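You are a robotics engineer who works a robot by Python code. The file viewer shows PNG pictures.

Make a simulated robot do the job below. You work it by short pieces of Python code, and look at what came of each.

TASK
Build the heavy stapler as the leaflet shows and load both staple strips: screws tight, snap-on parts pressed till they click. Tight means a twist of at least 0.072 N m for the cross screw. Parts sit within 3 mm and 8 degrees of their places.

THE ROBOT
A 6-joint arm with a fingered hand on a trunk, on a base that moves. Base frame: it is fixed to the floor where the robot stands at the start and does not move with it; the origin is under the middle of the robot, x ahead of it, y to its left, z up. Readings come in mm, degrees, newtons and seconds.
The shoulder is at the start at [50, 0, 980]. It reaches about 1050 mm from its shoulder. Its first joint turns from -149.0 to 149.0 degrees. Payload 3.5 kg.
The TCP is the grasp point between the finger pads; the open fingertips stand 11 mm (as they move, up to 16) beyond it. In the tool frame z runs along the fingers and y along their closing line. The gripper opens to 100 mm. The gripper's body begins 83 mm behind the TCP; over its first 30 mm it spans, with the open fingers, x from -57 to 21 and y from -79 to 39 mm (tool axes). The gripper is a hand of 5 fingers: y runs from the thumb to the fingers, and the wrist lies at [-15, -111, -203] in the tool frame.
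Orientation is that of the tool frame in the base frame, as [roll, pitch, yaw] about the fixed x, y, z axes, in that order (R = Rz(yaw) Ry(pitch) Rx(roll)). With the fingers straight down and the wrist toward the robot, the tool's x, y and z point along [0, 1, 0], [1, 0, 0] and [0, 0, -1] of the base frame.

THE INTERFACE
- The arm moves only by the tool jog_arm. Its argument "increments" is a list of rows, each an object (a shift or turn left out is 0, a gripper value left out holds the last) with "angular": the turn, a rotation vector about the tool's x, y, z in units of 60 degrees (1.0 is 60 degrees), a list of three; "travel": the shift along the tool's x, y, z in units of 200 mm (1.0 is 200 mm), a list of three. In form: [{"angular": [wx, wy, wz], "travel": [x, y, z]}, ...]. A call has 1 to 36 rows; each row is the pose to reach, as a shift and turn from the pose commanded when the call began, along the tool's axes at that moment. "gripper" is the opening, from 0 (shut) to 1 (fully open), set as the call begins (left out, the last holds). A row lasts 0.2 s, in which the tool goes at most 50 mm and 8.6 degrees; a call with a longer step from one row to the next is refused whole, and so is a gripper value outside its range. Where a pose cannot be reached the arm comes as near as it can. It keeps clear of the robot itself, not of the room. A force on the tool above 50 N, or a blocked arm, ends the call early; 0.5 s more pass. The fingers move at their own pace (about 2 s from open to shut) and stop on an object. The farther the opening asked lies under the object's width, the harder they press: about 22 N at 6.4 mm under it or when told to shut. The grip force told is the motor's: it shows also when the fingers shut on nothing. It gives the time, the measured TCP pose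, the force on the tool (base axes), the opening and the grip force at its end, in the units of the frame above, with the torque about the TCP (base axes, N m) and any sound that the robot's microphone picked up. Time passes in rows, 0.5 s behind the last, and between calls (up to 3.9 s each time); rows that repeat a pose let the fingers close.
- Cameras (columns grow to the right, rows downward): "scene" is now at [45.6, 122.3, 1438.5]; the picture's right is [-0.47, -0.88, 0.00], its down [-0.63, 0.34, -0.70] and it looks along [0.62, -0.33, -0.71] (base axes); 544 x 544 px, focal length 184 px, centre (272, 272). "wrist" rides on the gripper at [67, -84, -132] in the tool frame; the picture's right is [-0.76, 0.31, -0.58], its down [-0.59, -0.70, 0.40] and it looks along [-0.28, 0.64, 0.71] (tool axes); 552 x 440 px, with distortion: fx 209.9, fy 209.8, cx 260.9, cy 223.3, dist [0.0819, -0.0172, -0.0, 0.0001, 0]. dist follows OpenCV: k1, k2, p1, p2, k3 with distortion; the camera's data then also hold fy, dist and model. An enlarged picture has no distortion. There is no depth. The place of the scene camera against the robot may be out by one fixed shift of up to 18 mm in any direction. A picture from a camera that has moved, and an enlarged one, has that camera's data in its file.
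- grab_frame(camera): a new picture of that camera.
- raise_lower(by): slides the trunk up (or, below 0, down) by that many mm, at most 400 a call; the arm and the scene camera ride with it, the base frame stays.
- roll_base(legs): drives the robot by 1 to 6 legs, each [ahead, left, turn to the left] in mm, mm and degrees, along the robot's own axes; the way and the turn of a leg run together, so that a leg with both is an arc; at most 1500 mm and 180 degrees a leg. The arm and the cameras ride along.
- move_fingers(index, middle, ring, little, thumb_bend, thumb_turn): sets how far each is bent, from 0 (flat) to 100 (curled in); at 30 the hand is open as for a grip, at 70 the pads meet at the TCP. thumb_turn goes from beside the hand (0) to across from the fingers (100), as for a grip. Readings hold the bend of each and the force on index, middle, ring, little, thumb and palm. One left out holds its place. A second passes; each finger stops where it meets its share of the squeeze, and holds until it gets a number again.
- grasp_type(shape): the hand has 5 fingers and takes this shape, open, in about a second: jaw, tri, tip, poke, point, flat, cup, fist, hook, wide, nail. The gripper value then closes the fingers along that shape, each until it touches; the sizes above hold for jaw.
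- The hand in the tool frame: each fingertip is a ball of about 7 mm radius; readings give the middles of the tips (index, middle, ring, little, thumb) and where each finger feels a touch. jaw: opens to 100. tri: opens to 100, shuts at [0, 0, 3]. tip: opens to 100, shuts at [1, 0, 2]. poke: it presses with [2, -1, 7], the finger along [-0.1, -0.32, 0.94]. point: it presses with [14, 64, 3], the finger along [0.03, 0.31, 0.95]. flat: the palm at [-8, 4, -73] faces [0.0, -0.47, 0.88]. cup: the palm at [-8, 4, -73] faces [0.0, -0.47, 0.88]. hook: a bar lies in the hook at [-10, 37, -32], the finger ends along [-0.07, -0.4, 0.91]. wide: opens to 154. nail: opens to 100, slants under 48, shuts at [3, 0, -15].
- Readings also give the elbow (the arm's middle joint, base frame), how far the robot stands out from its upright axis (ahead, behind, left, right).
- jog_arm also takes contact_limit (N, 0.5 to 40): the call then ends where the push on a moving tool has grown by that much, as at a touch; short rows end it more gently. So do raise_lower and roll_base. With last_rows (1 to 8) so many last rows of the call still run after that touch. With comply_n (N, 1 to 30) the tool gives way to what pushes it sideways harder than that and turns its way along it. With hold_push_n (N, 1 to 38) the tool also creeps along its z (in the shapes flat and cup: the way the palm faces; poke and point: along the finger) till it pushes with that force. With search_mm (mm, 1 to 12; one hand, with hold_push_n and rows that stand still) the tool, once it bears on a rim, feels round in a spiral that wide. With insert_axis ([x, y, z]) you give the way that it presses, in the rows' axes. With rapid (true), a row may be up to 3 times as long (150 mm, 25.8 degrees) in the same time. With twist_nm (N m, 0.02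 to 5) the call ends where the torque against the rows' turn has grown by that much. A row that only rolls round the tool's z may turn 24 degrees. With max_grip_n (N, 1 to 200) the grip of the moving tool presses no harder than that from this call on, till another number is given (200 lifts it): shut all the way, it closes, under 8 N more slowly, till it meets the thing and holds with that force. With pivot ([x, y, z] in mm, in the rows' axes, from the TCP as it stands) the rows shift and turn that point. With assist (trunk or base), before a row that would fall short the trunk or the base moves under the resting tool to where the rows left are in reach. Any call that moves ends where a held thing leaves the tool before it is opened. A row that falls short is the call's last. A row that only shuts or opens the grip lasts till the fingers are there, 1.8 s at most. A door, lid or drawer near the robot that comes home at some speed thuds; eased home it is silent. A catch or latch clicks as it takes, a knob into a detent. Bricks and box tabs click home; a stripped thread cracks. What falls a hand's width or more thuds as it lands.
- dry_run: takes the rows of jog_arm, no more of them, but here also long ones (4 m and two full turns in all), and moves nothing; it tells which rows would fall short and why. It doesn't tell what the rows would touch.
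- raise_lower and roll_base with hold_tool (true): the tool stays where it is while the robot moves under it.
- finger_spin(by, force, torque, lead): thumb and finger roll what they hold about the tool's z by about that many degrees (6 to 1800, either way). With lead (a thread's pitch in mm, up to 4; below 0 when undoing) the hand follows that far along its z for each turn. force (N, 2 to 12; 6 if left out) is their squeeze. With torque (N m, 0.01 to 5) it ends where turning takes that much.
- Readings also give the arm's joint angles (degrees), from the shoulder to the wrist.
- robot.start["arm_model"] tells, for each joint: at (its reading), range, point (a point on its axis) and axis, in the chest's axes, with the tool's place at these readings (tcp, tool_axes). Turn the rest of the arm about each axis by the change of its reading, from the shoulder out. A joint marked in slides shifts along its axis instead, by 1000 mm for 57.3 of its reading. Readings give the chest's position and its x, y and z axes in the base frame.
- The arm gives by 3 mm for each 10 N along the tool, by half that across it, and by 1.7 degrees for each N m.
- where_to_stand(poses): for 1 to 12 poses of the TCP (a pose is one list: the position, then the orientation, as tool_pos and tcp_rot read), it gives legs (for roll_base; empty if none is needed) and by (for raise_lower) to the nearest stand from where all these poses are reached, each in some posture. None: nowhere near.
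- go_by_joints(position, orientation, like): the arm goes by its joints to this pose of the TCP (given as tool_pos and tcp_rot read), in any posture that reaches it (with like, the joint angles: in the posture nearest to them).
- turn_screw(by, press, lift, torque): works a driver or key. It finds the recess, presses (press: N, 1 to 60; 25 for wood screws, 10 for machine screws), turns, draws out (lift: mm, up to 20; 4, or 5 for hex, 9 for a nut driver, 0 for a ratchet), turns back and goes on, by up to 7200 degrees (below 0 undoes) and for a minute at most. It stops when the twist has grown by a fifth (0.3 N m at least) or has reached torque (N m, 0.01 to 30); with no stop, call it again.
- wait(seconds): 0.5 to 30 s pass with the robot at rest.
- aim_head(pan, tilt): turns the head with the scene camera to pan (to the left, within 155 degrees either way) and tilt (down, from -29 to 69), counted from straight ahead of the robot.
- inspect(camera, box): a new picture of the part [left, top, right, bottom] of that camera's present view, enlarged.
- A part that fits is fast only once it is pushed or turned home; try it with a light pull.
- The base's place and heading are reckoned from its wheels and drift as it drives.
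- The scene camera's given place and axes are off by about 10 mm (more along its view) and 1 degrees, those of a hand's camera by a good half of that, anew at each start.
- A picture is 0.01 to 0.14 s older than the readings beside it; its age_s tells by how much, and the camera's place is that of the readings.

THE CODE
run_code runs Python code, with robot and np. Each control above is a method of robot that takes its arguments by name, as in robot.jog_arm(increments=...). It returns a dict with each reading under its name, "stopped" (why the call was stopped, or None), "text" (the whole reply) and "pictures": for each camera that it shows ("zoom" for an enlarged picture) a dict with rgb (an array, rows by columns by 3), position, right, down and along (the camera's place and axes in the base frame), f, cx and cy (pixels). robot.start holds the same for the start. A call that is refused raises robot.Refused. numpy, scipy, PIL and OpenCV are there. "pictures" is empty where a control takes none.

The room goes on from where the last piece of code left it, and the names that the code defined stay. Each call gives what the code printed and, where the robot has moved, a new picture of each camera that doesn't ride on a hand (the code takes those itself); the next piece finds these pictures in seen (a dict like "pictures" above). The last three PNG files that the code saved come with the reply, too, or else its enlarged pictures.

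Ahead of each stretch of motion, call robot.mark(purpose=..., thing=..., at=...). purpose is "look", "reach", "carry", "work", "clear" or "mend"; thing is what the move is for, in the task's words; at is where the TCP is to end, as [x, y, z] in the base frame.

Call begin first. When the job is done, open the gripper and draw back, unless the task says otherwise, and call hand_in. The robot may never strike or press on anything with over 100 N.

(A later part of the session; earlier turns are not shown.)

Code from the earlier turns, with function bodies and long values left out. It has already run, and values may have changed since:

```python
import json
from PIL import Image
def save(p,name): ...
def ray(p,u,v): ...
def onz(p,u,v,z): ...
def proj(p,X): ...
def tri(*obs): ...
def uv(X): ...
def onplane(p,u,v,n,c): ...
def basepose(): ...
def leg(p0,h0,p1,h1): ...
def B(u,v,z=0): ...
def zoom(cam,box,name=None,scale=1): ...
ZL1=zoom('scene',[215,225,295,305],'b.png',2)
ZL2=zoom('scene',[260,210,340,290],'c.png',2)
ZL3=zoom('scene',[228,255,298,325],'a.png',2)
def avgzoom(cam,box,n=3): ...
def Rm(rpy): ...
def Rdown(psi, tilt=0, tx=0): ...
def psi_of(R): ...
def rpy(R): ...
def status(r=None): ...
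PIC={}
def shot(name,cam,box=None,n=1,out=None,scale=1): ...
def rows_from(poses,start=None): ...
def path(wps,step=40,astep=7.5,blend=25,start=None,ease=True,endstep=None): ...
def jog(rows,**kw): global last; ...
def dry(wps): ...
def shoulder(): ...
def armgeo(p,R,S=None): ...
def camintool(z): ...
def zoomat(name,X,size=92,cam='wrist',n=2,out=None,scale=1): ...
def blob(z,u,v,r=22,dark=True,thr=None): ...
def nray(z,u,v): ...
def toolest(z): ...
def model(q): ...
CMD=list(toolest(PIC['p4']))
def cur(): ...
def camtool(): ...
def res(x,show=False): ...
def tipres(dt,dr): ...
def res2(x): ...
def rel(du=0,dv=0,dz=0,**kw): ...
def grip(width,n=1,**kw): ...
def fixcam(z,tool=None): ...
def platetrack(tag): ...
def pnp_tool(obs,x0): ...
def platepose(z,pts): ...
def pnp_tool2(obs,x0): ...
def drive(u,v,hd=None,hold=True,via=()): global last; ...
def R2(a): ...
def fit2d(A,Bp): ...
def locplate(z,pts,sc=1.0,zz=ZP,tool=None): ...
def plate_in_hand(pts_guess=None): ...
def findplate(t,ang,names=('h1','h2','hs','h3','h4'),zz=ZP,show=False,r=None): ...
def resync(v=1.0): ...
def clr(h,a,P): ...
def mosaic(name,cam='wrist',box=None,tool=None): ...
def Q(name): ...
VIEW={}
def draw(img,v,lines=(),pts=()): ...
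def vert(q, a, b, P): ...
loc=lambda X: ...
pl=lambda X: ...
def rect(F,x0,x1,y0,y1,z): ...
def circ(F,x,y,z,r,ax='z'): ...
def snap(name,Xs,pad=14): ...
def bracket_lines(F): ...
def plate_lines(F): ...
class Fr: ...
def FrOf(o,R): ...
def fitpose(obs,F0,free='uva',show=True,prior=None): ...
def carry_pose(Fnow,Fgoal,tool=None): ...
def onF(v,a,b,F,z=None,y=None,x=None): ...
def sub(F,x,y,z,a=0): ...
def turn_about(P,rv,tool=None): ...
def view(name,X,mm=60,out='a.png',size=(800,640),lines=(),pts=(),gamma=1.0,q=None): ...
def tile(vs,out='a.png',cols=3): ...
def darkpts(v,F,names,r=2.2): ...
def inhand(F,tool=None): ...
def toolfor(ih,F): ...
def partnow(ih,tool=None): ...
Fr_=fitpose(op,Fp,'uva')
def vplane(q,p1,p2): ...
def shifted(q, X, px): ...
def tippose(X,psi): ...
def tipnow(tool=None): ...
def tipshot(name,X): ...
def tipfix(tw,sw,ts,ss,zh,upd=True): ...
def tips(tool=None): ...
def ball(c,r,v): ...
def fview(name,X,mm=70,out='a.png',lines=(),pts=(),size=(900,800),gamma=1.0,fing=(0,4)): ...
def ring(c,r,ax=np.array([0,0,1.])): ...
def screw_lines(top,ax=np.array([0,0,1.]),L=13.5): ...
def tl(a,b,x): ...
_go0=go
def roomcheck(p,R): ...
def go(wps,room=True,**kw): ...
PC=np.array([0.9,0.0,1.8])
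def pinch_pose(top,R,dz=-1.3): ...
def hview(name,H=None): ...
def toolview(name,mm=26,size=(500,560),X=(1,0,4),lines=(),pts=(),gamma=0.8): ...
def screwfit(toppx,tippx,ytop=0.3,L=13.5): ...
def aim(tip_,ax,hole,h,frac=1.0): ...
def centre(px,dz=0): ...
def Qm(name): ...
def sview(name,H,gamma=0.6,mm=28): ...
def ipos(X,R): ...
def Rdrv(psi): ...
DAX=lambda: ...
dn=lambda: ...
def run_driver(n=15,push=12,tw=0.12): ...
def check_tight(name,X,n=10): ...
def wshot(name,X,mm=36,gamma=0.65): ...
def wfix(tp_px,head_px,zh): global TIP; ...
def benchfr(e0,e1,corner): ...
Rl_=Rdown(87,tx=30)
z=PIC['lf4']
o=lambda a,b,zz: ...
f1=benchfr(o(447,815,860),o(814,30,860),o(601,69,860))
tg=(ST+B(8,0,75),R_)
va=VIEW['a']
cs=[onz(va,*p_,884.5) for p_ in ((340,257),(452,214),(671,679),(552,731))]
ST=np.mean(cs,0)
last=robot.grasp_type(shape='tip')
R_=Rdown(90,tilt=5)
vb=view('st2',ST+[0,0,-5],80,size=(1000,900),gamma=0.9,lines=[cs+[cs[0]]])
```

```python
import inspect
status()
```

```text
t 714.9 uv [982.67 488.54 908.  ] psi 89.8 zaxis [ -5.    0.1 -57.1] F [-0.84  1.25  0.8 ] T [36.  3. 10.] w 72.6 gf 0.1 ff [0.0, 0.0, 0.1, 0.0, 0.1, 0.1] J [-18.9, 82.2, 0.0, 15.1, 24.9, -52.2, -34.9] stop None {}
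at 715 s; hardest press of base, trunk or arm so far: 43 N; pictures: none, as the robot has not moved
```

```python
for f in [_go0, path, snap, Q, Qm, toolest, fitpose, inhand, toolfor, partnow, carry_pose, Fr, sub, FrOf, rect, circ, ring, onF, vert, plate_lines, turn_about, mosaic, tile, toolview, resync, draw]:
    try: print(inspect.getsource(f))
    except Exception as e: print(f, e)
for n,z in [('a',ZL1),('b',ZL2),('c',ZL3)]:
    im=z['rgb'] if isinstance(z,dict) else z
    Image.fromarray(im).resize((im.shape[1]*2,im.shape[0]*2),Image.BICUBIC).save(n+'.png'); print(im.shape)
```

```text
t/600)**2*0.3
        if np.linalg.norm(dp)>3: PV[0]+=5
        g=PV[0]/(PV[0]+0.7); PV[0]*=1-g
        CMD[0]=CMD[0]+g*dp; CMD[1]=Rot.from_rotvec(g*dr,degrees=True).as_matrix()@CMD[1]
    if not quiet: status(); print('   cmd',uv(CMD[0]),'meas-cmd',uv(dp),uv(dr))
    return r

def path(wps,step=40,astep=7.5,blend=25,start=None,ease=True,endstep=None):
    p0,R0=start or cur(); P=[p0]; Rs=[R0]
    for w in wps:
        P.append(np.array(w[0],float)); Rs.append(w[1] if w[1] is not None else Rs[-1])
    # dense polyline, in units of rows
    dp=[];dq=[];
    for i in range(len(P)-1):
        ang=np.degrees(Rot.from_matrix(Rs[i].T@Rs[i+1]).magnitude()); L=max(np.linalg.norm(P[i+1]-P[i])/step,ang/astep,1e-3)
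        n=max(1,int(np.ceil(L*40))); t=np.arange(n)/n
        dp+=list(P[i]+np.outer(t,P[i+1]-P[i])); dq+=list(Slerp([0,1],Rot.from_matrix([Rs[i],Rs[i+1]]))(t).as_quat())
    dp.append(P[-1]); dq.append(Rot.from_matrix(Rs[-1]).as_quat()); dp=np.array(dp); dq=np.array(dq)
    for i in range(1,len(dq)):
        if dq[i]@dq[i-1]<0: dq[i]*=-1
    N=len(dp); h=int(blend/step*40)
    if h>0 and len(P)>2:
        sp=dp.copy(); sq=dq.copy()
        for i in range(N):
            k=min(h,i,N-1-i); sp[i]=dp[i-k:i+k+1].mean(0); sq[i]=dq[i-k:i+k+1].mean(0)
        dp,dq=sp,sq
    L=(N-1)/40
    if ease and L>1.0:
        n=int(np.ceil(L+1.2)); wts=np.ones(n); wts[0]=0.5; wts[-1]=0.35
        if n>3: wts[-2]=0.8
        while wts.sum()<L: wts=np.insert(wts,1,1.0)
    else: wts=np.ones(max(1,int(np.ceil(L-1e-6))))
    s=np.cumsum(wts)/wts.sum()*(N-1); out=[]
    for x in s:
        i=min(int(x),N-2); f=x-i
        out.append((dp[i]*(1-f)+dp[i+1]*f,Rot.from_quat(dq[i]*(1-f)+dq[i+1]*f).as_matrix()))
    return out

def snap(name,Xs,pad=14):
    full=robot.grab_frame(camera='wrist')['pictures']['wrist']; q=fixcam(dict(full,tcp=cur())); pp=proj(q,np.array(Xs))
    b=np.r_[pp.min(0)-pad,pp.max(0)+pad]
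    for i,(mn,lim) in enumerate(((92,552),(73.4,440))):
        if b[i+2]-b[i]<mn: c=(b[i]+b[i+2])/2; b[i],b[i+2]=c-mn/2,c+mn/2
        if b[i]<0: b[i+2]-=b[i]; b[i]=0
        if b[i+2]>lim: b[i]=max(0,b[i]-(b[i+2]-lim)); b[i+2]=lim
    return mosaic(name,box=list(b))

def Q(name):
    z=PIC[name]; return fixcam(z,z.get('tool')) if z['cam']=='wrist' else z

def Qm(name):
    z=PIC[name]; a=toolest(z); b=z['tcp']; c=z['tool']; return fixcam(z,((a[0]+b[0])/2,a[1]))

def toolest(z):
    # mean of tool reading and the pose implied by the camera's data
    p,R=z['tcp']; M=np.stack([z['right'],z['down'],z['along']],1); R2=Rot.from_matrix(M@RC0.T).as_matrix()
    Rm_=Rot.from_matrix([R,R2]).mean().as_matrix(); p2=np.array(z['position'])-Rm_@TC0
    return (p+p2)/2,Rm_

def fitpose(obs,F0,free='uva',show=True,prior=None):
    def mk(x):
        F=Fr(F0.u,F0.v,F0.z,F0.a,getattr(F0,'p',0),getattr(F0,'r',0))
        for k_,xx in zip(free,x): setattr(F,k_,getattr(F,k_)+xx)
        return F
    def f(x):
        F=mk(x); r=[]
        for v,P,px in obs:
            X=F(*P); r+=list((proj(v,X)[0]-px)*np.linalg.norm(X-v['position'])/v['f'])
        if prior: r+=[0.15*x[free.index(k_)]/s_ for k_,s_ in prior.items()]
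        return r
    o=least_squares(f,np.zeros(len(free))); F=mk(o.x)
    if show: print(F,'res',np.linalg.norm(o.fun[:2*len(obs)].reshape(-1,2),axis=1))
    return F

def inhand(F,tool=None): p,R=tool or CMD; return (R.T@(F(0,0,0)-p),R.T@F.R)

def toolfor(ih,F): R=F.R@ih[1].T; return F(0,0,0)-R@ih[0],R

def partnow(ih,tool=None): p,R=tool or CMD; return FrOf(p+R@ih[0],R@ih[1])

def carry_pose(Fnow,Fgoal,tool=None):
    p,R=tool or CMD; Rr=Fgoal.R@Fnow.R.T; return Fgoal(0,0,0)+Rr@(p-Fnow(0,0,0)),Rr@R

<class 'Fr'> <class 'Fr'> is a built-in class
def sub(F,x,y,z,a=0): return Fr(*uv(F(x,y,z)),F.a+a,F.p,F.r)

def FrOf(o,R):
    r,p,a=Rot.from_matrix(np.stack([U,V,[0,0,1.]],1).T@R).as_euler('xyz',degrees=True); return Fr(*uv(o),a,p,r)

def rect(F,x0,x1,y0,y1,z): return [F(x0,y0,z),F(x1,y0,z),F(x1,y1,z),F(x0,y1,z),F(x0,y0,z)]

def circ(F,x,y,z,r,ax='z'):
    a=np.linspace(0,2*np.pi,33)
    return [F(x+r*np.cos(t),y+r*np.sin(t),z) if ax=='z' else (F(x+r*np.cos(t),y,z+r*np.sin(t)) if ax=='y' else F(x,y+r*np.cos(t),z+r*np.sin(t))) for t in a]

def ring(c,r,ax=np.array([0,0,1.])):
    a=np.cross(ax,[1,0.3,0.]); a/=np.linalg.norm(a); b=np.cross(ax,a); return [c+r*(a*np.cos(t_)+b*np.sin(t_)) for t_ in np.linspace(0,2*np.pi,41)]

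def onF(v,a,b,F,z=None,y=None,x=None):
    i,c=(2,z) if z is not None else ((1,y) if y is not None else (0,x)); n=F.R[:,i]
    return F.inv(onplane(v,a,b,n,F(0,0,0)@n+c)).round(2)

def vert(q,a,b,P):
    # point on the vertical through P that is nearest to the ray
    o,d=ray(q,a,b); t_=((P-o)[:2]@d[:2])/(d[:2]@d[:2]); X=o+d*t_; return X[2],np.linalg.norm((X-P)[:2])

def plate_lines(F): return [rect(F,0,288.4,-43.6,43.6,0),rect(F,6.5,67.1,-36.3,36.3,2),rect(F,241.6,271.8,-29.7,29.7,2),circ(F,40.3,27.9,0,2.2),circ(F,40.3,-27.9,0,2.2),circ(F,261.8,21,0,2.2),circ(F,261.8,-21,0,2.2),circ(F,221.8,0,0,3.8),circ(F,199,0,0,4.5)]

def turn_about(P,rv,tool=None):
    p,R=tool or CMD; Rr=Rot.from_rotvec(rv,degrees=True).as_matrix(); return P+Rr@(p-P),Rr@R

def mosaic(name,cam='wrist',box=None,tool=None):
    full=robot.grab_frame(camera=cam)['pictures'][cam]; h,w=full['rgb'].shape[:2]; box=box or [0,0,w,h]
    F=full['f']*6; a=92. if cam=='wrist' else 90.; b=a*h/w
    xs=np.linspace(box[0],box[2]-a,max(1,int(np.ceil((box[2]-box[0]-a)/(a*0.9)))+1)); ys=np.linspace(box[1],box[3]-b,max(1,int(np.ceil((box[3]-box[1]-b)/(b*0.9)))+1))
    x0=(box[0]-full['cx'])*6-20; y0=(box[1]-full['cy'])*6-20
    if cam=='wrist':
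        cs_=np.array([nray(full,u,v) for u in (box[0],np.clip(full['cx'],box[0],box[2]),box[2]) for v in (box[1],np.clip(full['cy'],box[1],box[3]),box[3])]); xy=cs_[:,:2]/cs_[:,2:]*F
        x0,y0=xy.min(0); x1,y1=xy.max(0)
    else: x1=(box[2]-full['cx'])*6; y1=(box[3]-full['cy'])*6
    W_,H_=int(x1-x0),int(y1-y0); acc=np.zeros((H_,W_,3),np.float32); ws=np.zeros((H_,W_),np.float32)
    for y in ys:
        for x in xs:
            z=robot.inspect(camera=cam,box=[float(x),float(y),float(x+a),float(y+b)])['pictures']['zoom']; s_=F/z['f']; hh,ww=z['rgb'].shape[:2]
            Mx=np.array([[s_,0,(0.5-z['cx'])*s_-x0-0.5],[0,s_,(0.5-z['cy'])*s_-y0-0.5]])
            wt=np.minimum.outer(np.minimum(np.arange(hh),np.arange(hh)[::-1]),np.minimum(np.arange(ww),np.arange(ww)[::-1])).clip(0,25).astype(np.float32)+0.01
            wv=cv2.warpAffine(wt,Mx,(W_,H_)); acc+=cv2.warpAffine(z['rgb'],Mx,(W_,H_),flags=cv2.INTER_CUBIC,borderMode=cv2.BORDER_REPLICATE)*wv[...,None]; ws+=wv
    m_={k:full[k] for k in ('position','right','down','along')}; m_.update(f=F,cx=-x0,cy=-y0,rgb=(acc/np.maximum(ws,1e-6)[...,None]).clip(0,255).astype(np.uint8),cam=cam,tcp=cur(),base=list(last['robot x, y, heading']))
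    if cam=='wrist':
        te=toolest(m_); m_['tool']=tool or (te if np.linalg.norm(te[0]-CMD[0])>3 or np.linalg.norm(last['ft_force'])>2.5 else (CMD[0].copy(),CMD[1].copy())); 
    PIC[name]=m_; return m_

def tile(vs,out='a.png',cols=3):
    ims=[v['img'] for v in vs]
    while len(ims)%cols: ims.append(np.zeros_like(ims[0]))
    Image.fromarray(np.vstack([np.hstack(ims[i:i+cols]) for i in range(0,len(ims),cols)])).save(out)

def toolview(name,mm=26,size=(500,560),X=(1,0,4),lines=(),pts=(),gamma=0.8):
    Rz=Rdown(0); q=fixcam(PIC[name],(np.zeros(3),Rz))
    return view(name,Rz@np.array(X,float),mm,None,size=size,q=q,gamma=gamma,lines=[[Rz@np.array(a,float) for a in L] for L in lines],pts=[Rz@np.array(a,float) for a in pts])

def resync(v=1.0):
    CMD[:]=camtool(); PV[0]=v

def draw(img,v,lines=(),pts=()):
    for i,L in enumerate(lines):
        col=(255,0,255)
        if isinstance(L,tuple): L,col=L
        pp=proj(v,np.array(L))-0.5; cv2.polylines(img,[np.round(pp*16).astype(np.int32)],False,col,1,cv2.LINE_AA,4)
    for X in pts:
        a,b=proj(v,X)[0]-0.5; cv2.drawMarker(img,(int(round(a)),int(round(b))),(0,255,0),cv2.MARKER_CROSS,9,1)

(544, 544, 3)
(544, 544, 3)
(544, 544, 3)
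at 715 s; hardest press of base, trunk or arm so far: 43 N; pictures: a.png, b.png, c.png
```

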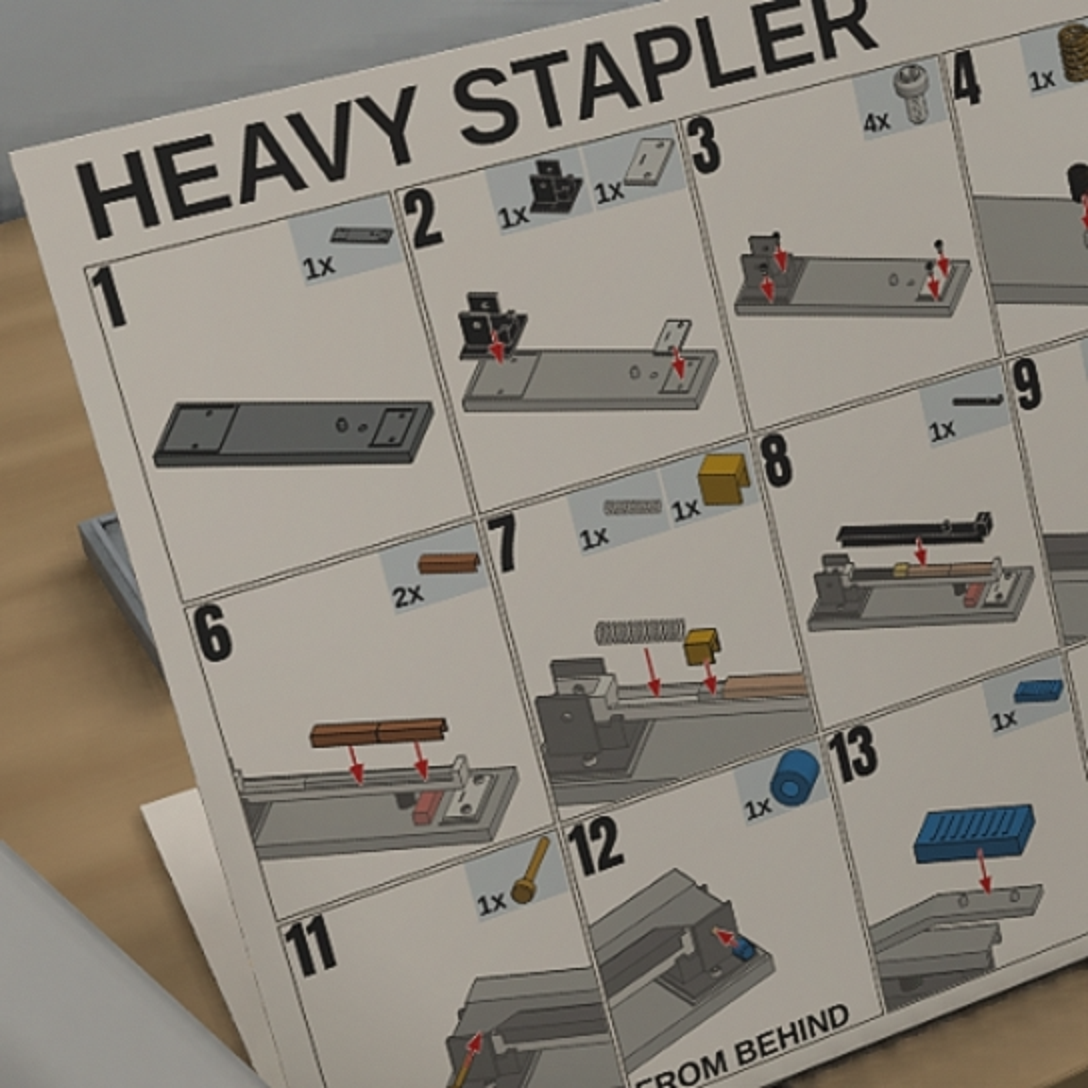

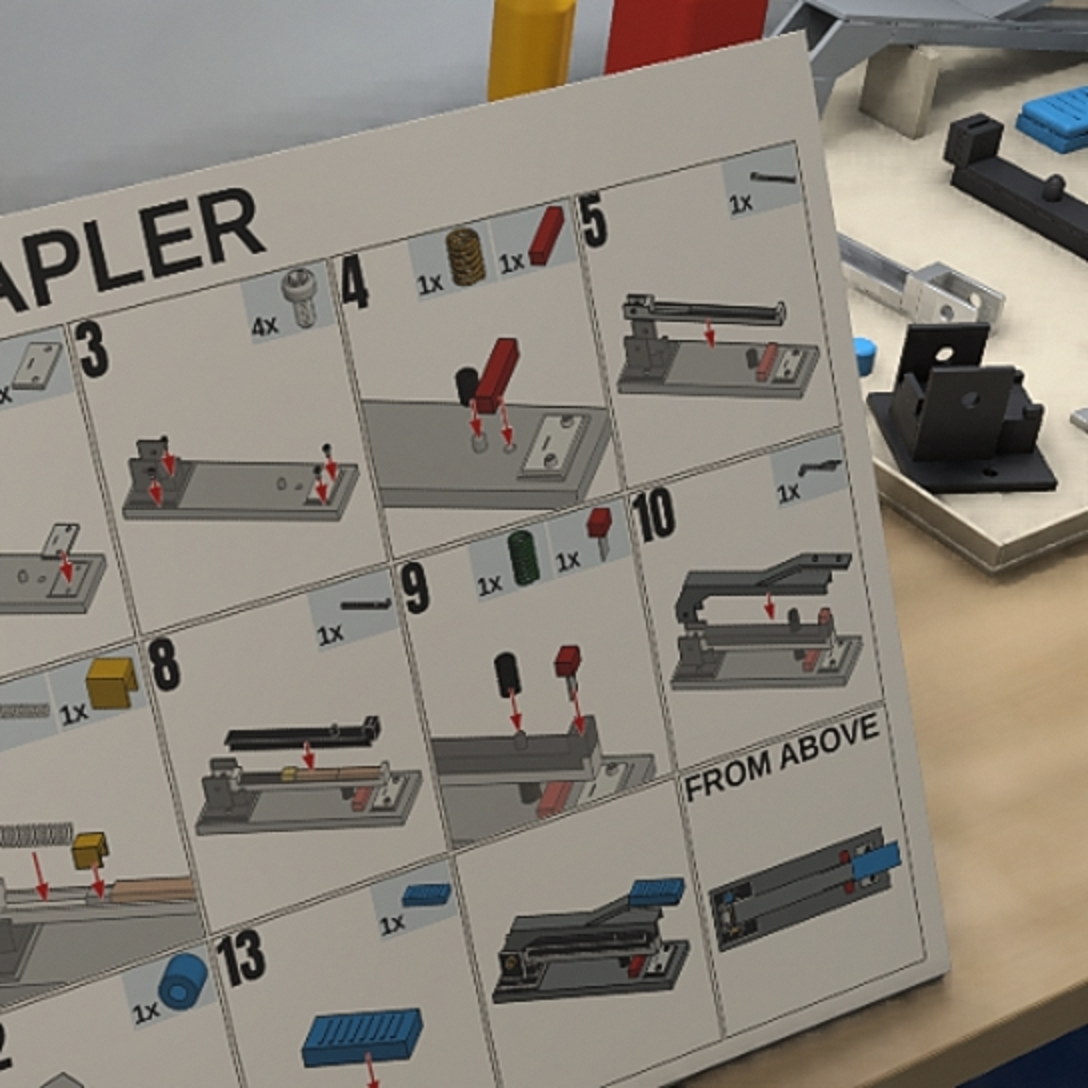

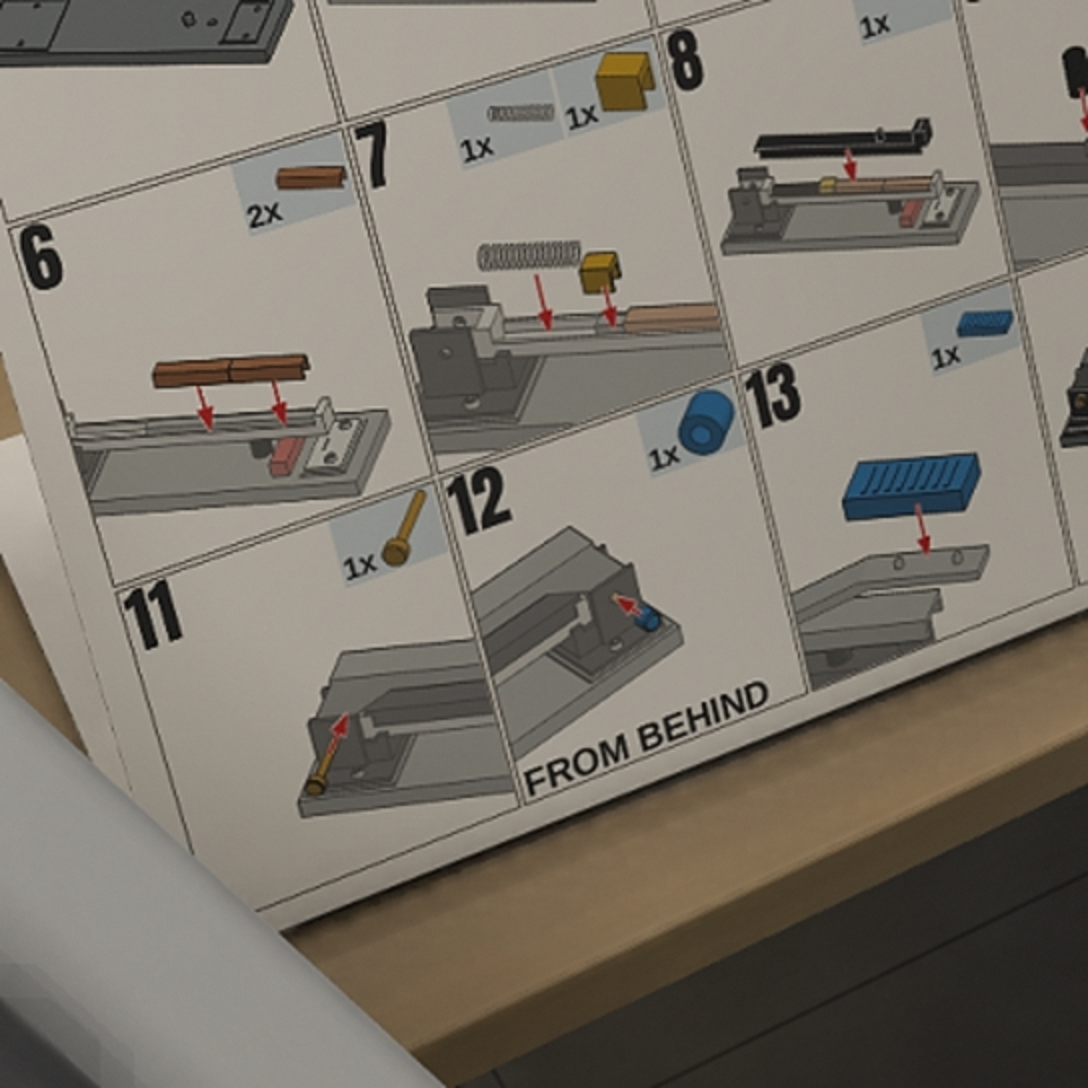

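```python
Image.fromarray(va['img']).save('a.png'); Image.fromarray(vb['img']).save('b.png')
for a,b in [((340,257),(255,192)),((452,214),(392,124)),((552,731),(664,727))]:
    X,e=tri((va,*a),(vb,*b)); print(uv(X),e)
print(last['fingertips'])
```

```text
[975.05 514.97 890.15] [0.4, 0.4]
[988.26 515.5  889.51] [0.4, 0.4]
[974.45 456.86 893.69] [0.4, 0.4]
[[0.2, 41.4, 2.5], [-8.7, -11.4, -31.9], [-24.1, -17.7, -40.9], [-33.4, -16.0, -48.7], [0.1, -43.1, 2.4]]
at 715 s; hardest press of base, trunk or arm so far: 43 N; pictures: a.png, b.png
```

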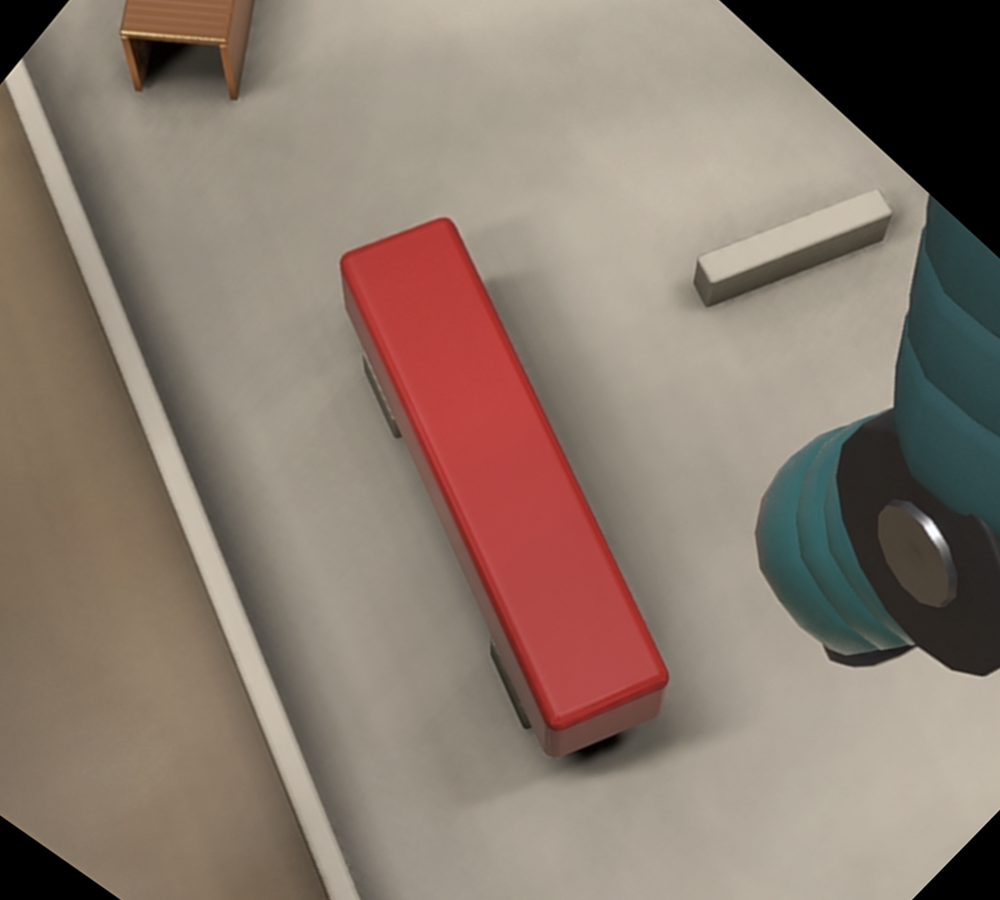

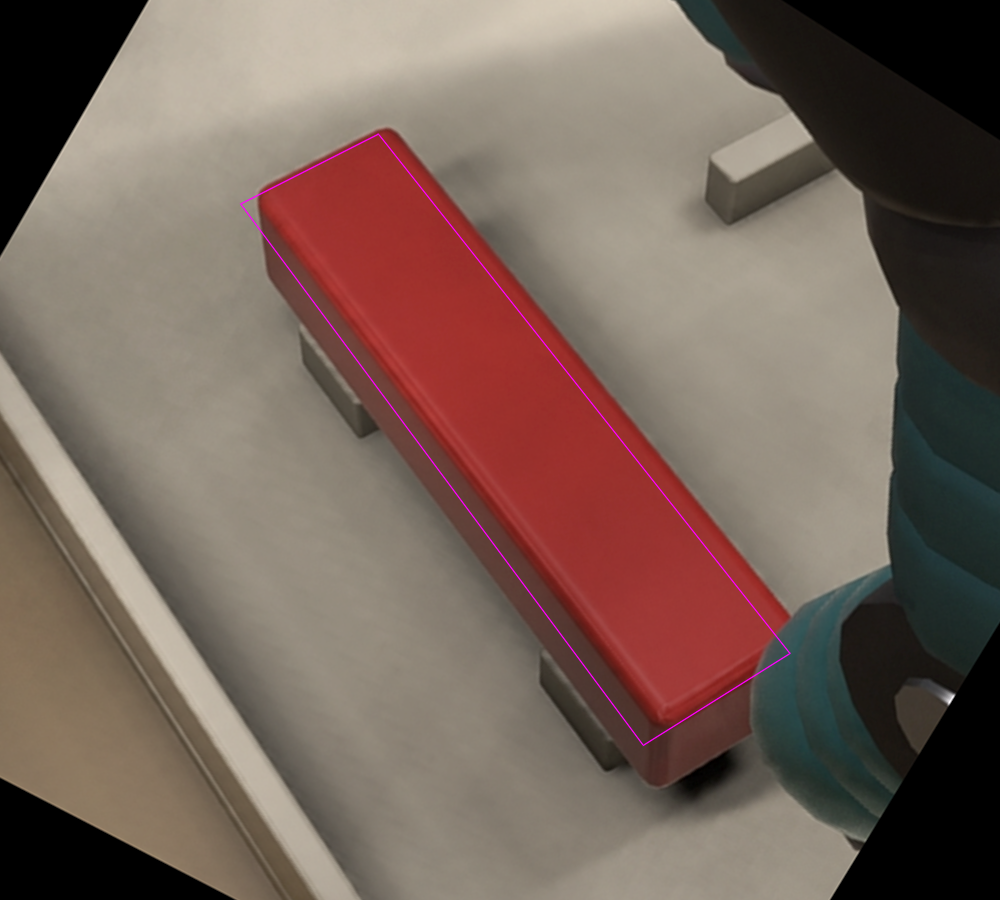

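```python
print(uv(va['position']),uv(vb['position']))
for a,b in [((397,438),(361,437)),((525,728),(609,769)),((708,306),(729,224))]:
    print(uv(onz(va,*a,866.5)),uv(onz(vb,*b,866.5)),uv(tri((va,*a),(vb,*b))[0]))
P=onz(vb,361,437,866.5); print('rest h',vert(vb,358,405,P))
P=onz(vb,609,769,866.5); print('rest h',vert(vb,606,735,P))
for z in (884,886,888,890):
    print(z,[uv(onz(va,*a,z))[:2] for a in [(340,257),(452,214),(671,679),(552,731)]],[uv(onz(vb,*a,z))[:2] for a in [(255,192),(392,124),(664,727)]], vert(vb,660,790,onz(vb,664,727,z)))
q=Q('st2'); view('st2',B(977,478,875),45,'a.png',size=(1000,900),gamma=0.7)
sc=zoomat('sst',B(983,489,880),size=90,cam='scene',out='b.png',scale=2)
```

```text
[ 946.2   403.81 1100.81] [ 924.57  399.6  1047.11]
[975.42 503.21 866.5 ] [977.31 503.61 866.5 ] [974.73 499.49 874.36]
[975.38 465.65 866.5 ] [977.68 465.96 866.5 ] [974.24 462.35 877.46]
[1015.72  504.69  866.5 ] [1017.57  505.22  866.5 ] [1013.79  501.37  873.56]
rest h (np.float64(871.5232489139311), np.float64(0.016864014967521067))
rest h (np.float64(872.5806554195525), np.float64(0.4595050736288003))
884 [array([975.59, 518.57]), array([989.09, 518.75]), array([988.94, 459.97]), array([975.58, 459.68])] [array([977.31, 519.12]), array([990.73, 519.18]), array([977.77, 460.13])] (np.float64(873.2018444082782), np.float64(0.29881417444354075))
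886 [array([975.32, 517.51]), array([988.69, 517.69]), array([988.55, 459.45]), array([975.31, 459.17])] [array([976.66, 517.65]), array([989.92, 517.71]), array([977.12, 459.39])] (np.float64(875.3342440238539), np.float64(0.29515031893706256))
888 [array([975.05, 516.45]), array([988.3 , 516.63]), array([988.16, 458.93]), array([975.04, 458.65])] [array([976.01, 516.19]), array([989.11, 516.25]), array([976.47, 458.65])] (np.float64(877.4666436394289), np.float64(0.29148646343052853))
890 [array([974.78, 515.39]), array([987.9 , 515.57]), array([987.76, 458.42]), array([974.77, 458.14])] [array([975.37, 514.72]), array([988.3 , 514.78]), array([975.81, 457.91])] (np.float64(879.5990432550045), np.float64(0.2878226079240503))
at 715 s; hardest press of base, trunk or arm so far: 43 N; pictures: a.png, b.png
```

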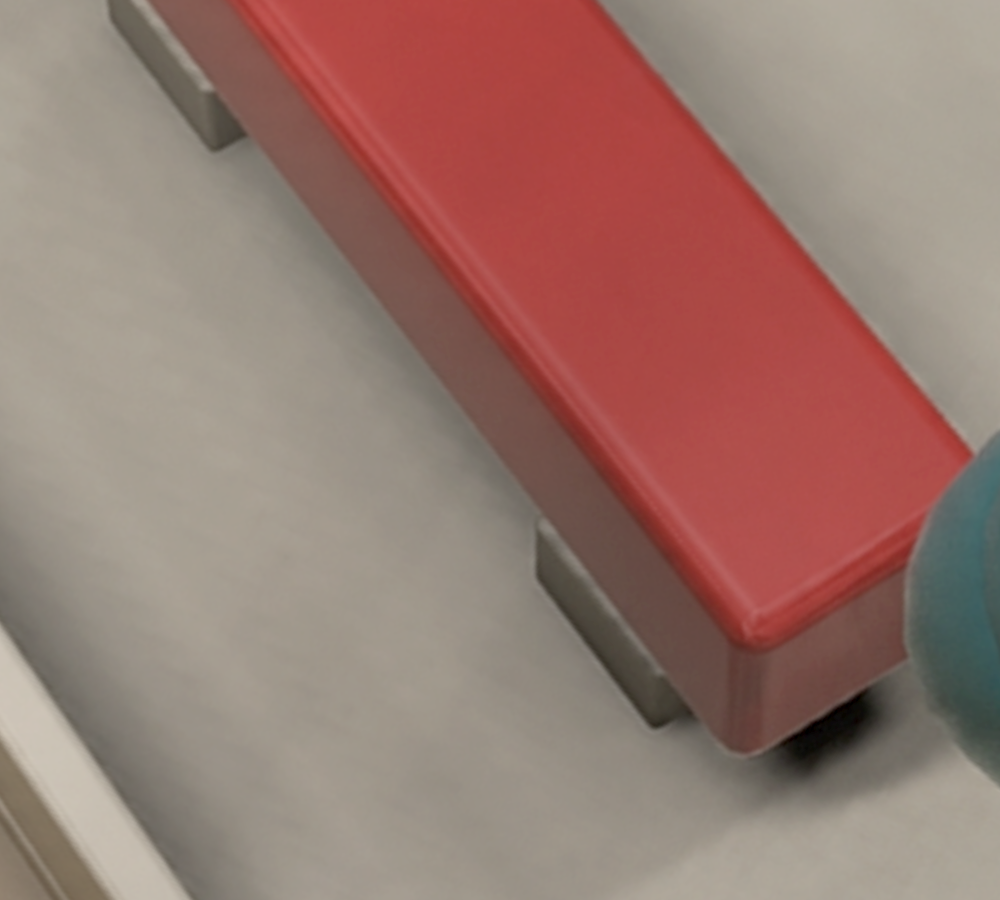

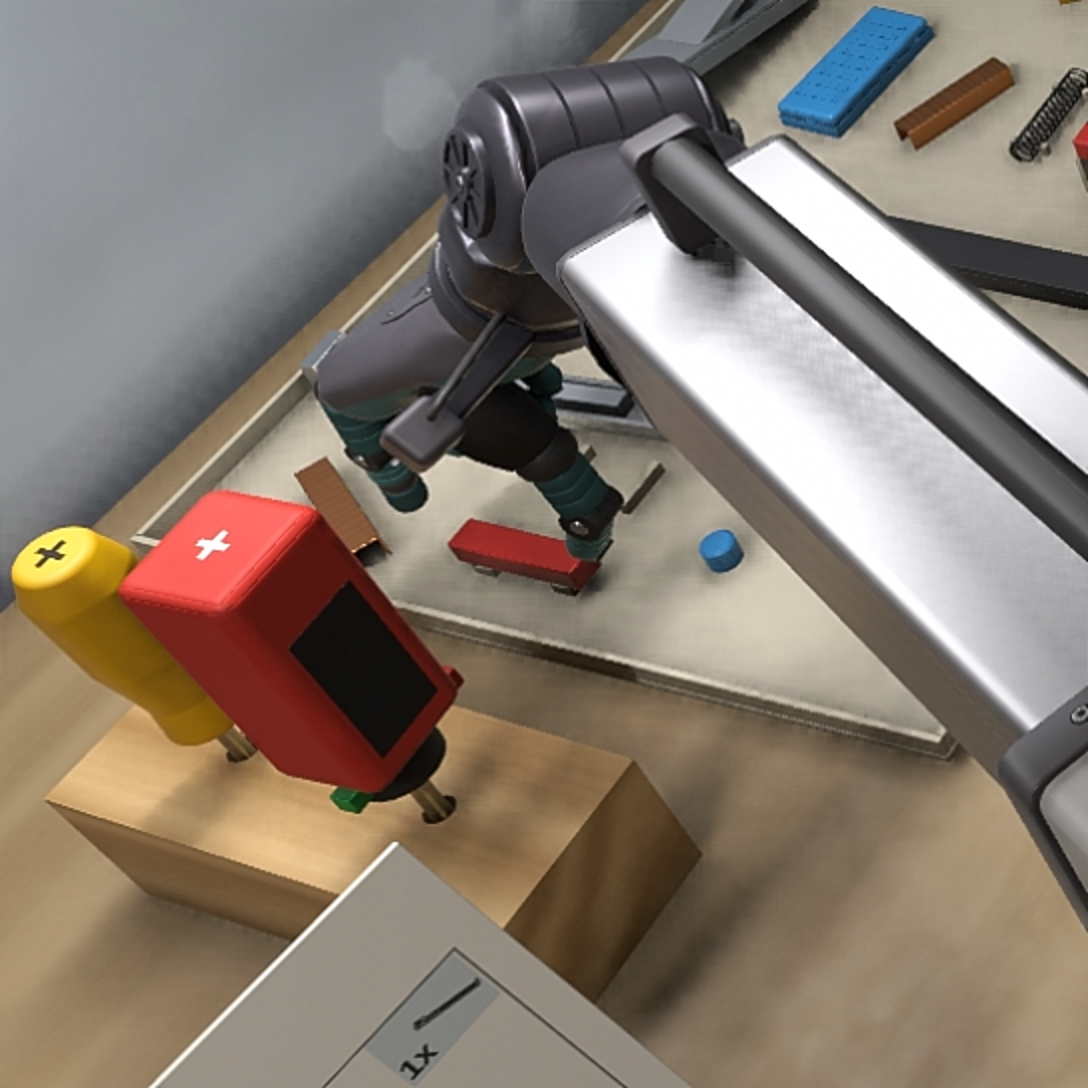

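```python
c_=B(984.3,489.6,881.0); R_=Rdown(90,tilt=5); p_=c_-R_@np.array([0.15,-0.6,2.6])
robot.mark(purpose='reach',thing='red paper stop',at=[float(x) for x in p_])
go([(p_,R_)],step=12,contact_limit=4)
Fs=Fr(984.3,489.6,884,90.2)
snap('st3',[Fs(-40,0,0),Fs(40,0,0),Fs(0,15,-15),Fs(0,-15,0)])
v=fview('st3',Fs(0,0,-3),95,'a.png',lines=[rect(Fs,-29.5,29.5,-6.7,6.7,0),rect(Fs,-29.5,29.5,-6.7,6.7,-11.5)])
```

```text
t 716.3 uv [983.86 490.1  882.2 ] psi 89.9 zaxis [ -5.2   0.1 -57.1] F [-0.81  0.39  0.3 ] T [-10. -20. -20.] w 72.3 gf 0.0 ff [0.1, 0.0, 0.0, 0.0, 0.0, 0.0] J [-18.8, 80.3, 0.0, 15.4, 25.6, -50.6, -36.0] stop None {}
   cmd [984.66 490.14 883.4 ] meas-cmd [-0.07 -0.25 -0.77] [ 0.09  0.15 -0.09]
at 716 s; hardest press of base, trunk or arm so far: 43 N; pictures: scene, a.png
```

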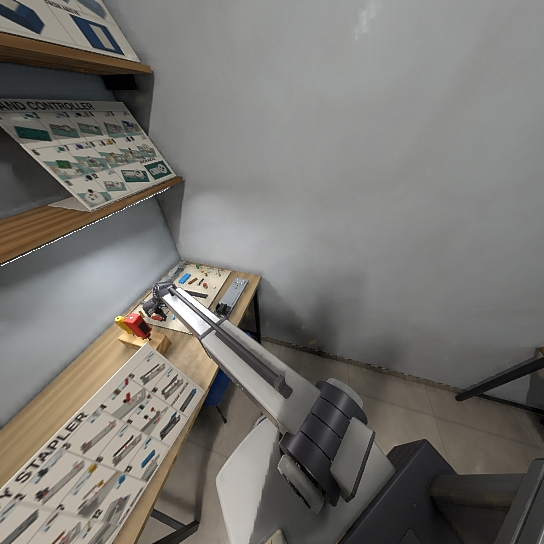

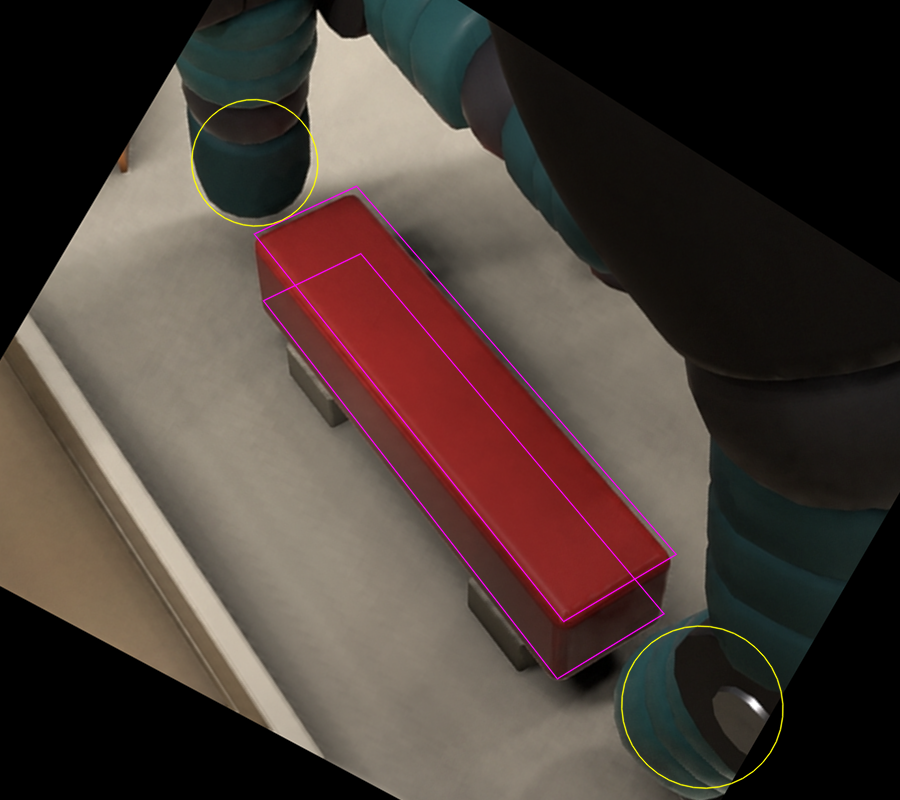

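```python
grip(0,4,max_grip_n=8); status(); print(last['fingertips'])
snap('st4',[Fs(-40,0,0),Fs(40,0,0),Fs(0,15,-15),Fs(0,-15,0)])
v=fview('st4',Fs(0,0,-3),95,'a.png',lines=[rect(Fs,-29.5,29.5,-6.7,6.7,0),rect(Fs,-29.5,29.5,-6.7,6.7,-11.5)])
```

```text
t 718.4 uv [983.86 490.1  882.7 ] psi 89.8 zaxis [ -5.1   0.1 -57.1] F [ 0.82 -0.89  0.  ] T [ 0.  0. 10.] w 55.1 gf 7.7 ff [9.8, 0.1, 0.0, 0.0, 10.1, 0.0] J [-18.8, 80.3, 0.0, 15.4, 25.6, -50.7, -35.9] stop None {}
[[0.0, 32.0, 3.8], [-7.6, -16.0, -47.0], [-22.7, -20.2, -51.5], [-30.7, -17.0, -61.2], [-0.1, -38.0, 3.0]]
at 718 s; hardest press of base, trunk or arm so far: 43 N; pictures: scene, a.png
```

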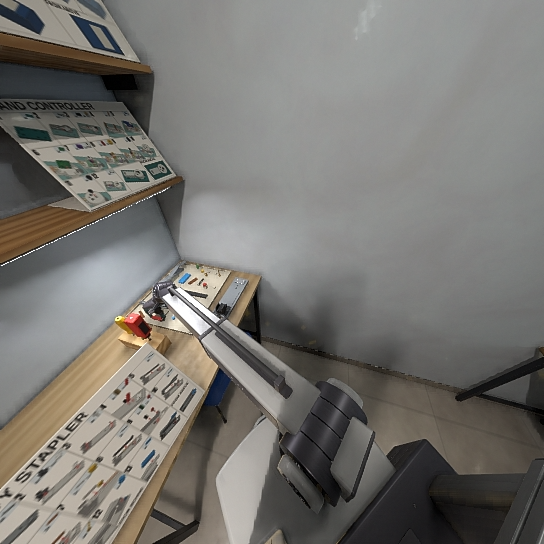

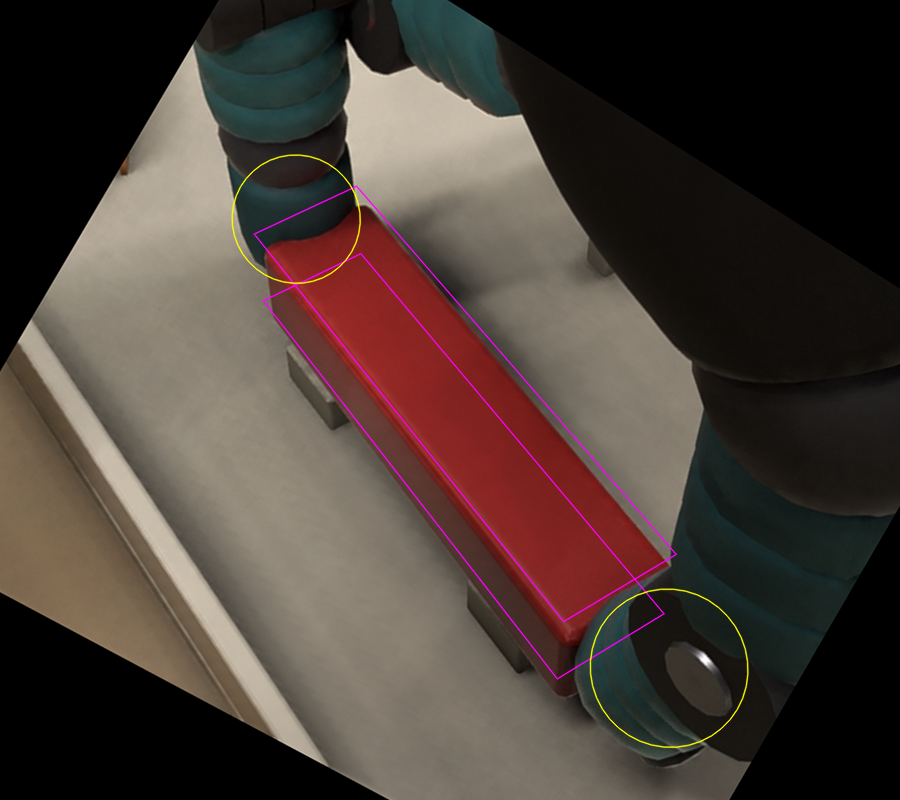

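```python
Fs=fitpose([(v,(-29.5,6.7,0),(568,638)),(v,(-29.5,-6.7,0),(674,564)),(v,(29.5,-6.7,0),(369,203)),(v,(29.5,6.7,0),(264,250)),(v,(-29.5,6.7,-11.5),(563,699))],Fs,'uvaz',prior={'z':0.5})
IHs=inhand(Fs); print(IHs[0].round(2))
FP=Fr(Fr_.u+2.5,Fr_.v,877.7,Fr_.a); print(Fr_,FP)
Fg=sub(FP,221.8,0,11.5+17,90); pg,Rg=toolfor(IHs,Fg); print(uv(pg),armgeo(pg,Rg))
robot.mark(purpose='carry',thing='red paper stop',at=[float(x) for x in pg])
p0=CMD[0].copy()
go([(p0+B(0,0,22),CMD[1]),(p0+B(35,-30,70),CMD[1]),(pg+B(-40,35,45),Rg),(pg,Rg)],step=38,blend=25)
snap('st5',[FP(190,0,0),FP(275,35,0),FP(275,-35,0),FP(222,40,30),FP(222,-40,30)])
Fn=partnow(IHs)
def stopl(F): return [rect(F,-29.5,29.5,-6.7,6.7,0),rect(F,-29.5,29.5,-6.7,6.7,-11.5)]
v=fview('st5',FP(228,0,10),110,'a.png',lines=stopl(Fn)+[(L,(0,255,0)) for L in plate_lines(FP)],size=(1100,1000))
```

```text
Fr(984.55,488.65,882.16,89.63,p=0.00,r=0.00) res [0.05 1.01 0.43 0.22 0.51]
[ 0.   -1.49  1.24]
Fr(1073.64,192.66,876.20,-1.41,p=0.00,r=0.00) Fr(1076.14,192.66,877.70,-1.41,p=0.00,r=0.00)
[1298.01  188.69  907.44] {'W': array([1328.7 ,   77.03, 1108.3 ]), 'L': 742, 'elev': -8, 'bend': 70}
t 721.9 uv [1297.61  188.2   909.1 ] psi 88.9 zaxis [ -5.2   0.3 -57.1] F [ 0.32 -0.89  0.4 ] T [-28.   4. -30.] w 54.2 gf 8.1 ff [9.4, 0.0, 0.0, 0.0, 9.3, 0.1] J [15.5, 82.1, 0.0, 15.0, 36.6, -69.6, -67.3] stop None {}
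   cmd [1298.09  188.45  908.02] meas-cmd [ 0.23 -0.73  1.77] [ 0.15  0.14 -0.  ]
at 722 s; hardest press of base, trunk or arm so far: 43 N; pictures: scene, a.png
```

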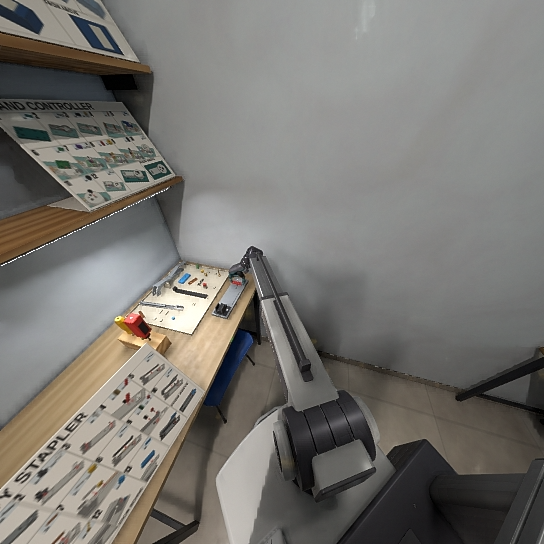

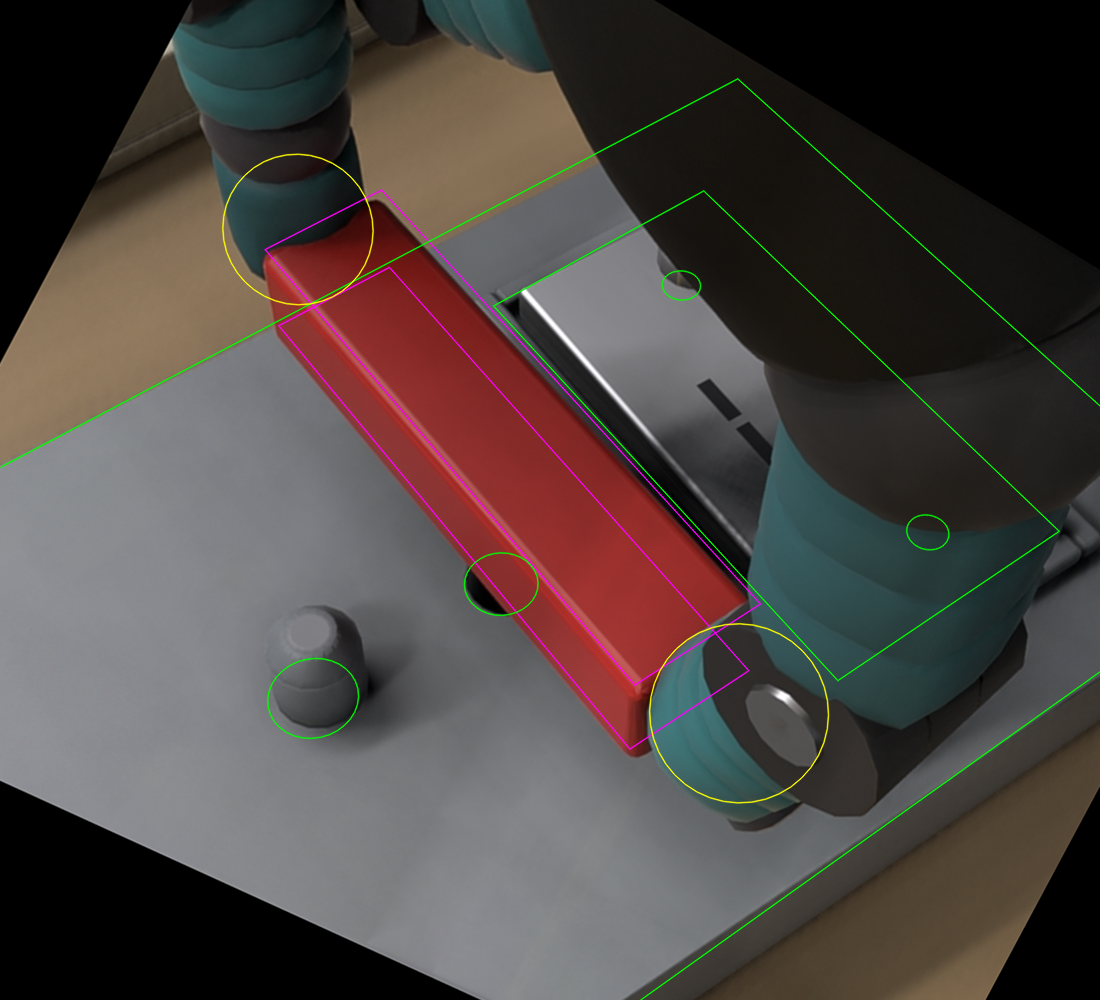

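```python
print(last['fingertips'])
Fn2=fitpose([(v,(-29.5,6.7,0),(636,693)),(v,(29.5,-6.7,0),(380,197)),(v,(29.5,6.7,0),(263,259)),(v,(-29.5,6.7,-11.5),(633,760)),(v,(29.5,6.7,-11.5),(276,333))],Fn,'uvaz',prior={'z':1.0})
print(inhand(Fn2)[0].round(2))
for z in (-1,0,1,2):
    F_=Fr(Fn.u,Fn.v,Fn.z+z,Fn.a); F_=fitpose([(v,(-29.5,6.7,0),(636,693)),(v,(29.5,-6.7,0),(380,197)),(v,(29.5,6.7,0),(263,259)),(v,(-29.5,6.7,-11.5),(633,760)),(v,(29.5,6.7,-11.5),(276,333))],F_,'uva'); print('   ',inhand(F_)[0].round(2))
w=view('st5',FP(210,0,2),40,'a.png',lines=[(L,(0,255,0)) for L in plate_lines(FP)],size=(1100,900),gamma=0.7)
```

```text
[[1.2, 30.7, 4.2], [-8.2, -16.3, -50.5], [-22.9, -19.2, -55.5], [-30.5, -17.4, -62.3], [0.5, -37.2, 3.5]]
Fr(1297.32,186.12,906.92,88.90,p=-0.05,r=0.05) res [0.17 0.06 0.13 0.16 0.11]
[ 0.63 -2.34  1.15]
Fr(1297.74,186.83,905.78,88.95,p=0.00,r=0.00) res [0.06 0.25 0.11 0.42 0.28]
    [ 0.12 -1.63  2.26]
Fr(1297.37,186.22,906.78,88.90,p=0.00,r=0.00) res [0.13 0.09 0.09 0.2  0.15]
    [ 0.57 -2.24  1.29]
Fr(1296.99,185.62,907.78,88.84,p=0.00,r=0.00) res [0.31 0.13 0.26 0.02 0.01]
    [ 1.02 -2.86  0.33]
Fr(1296.62,185.01,908.78,88.79,p=0.00,r=0.00) res [0.49 0.31 0.44 0.24 0.13]
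    [ 1.47 -3.47 -0.64]
at 722 s; hardest press of base, trunk or arm so far: 43 N; pictures: a.png
```

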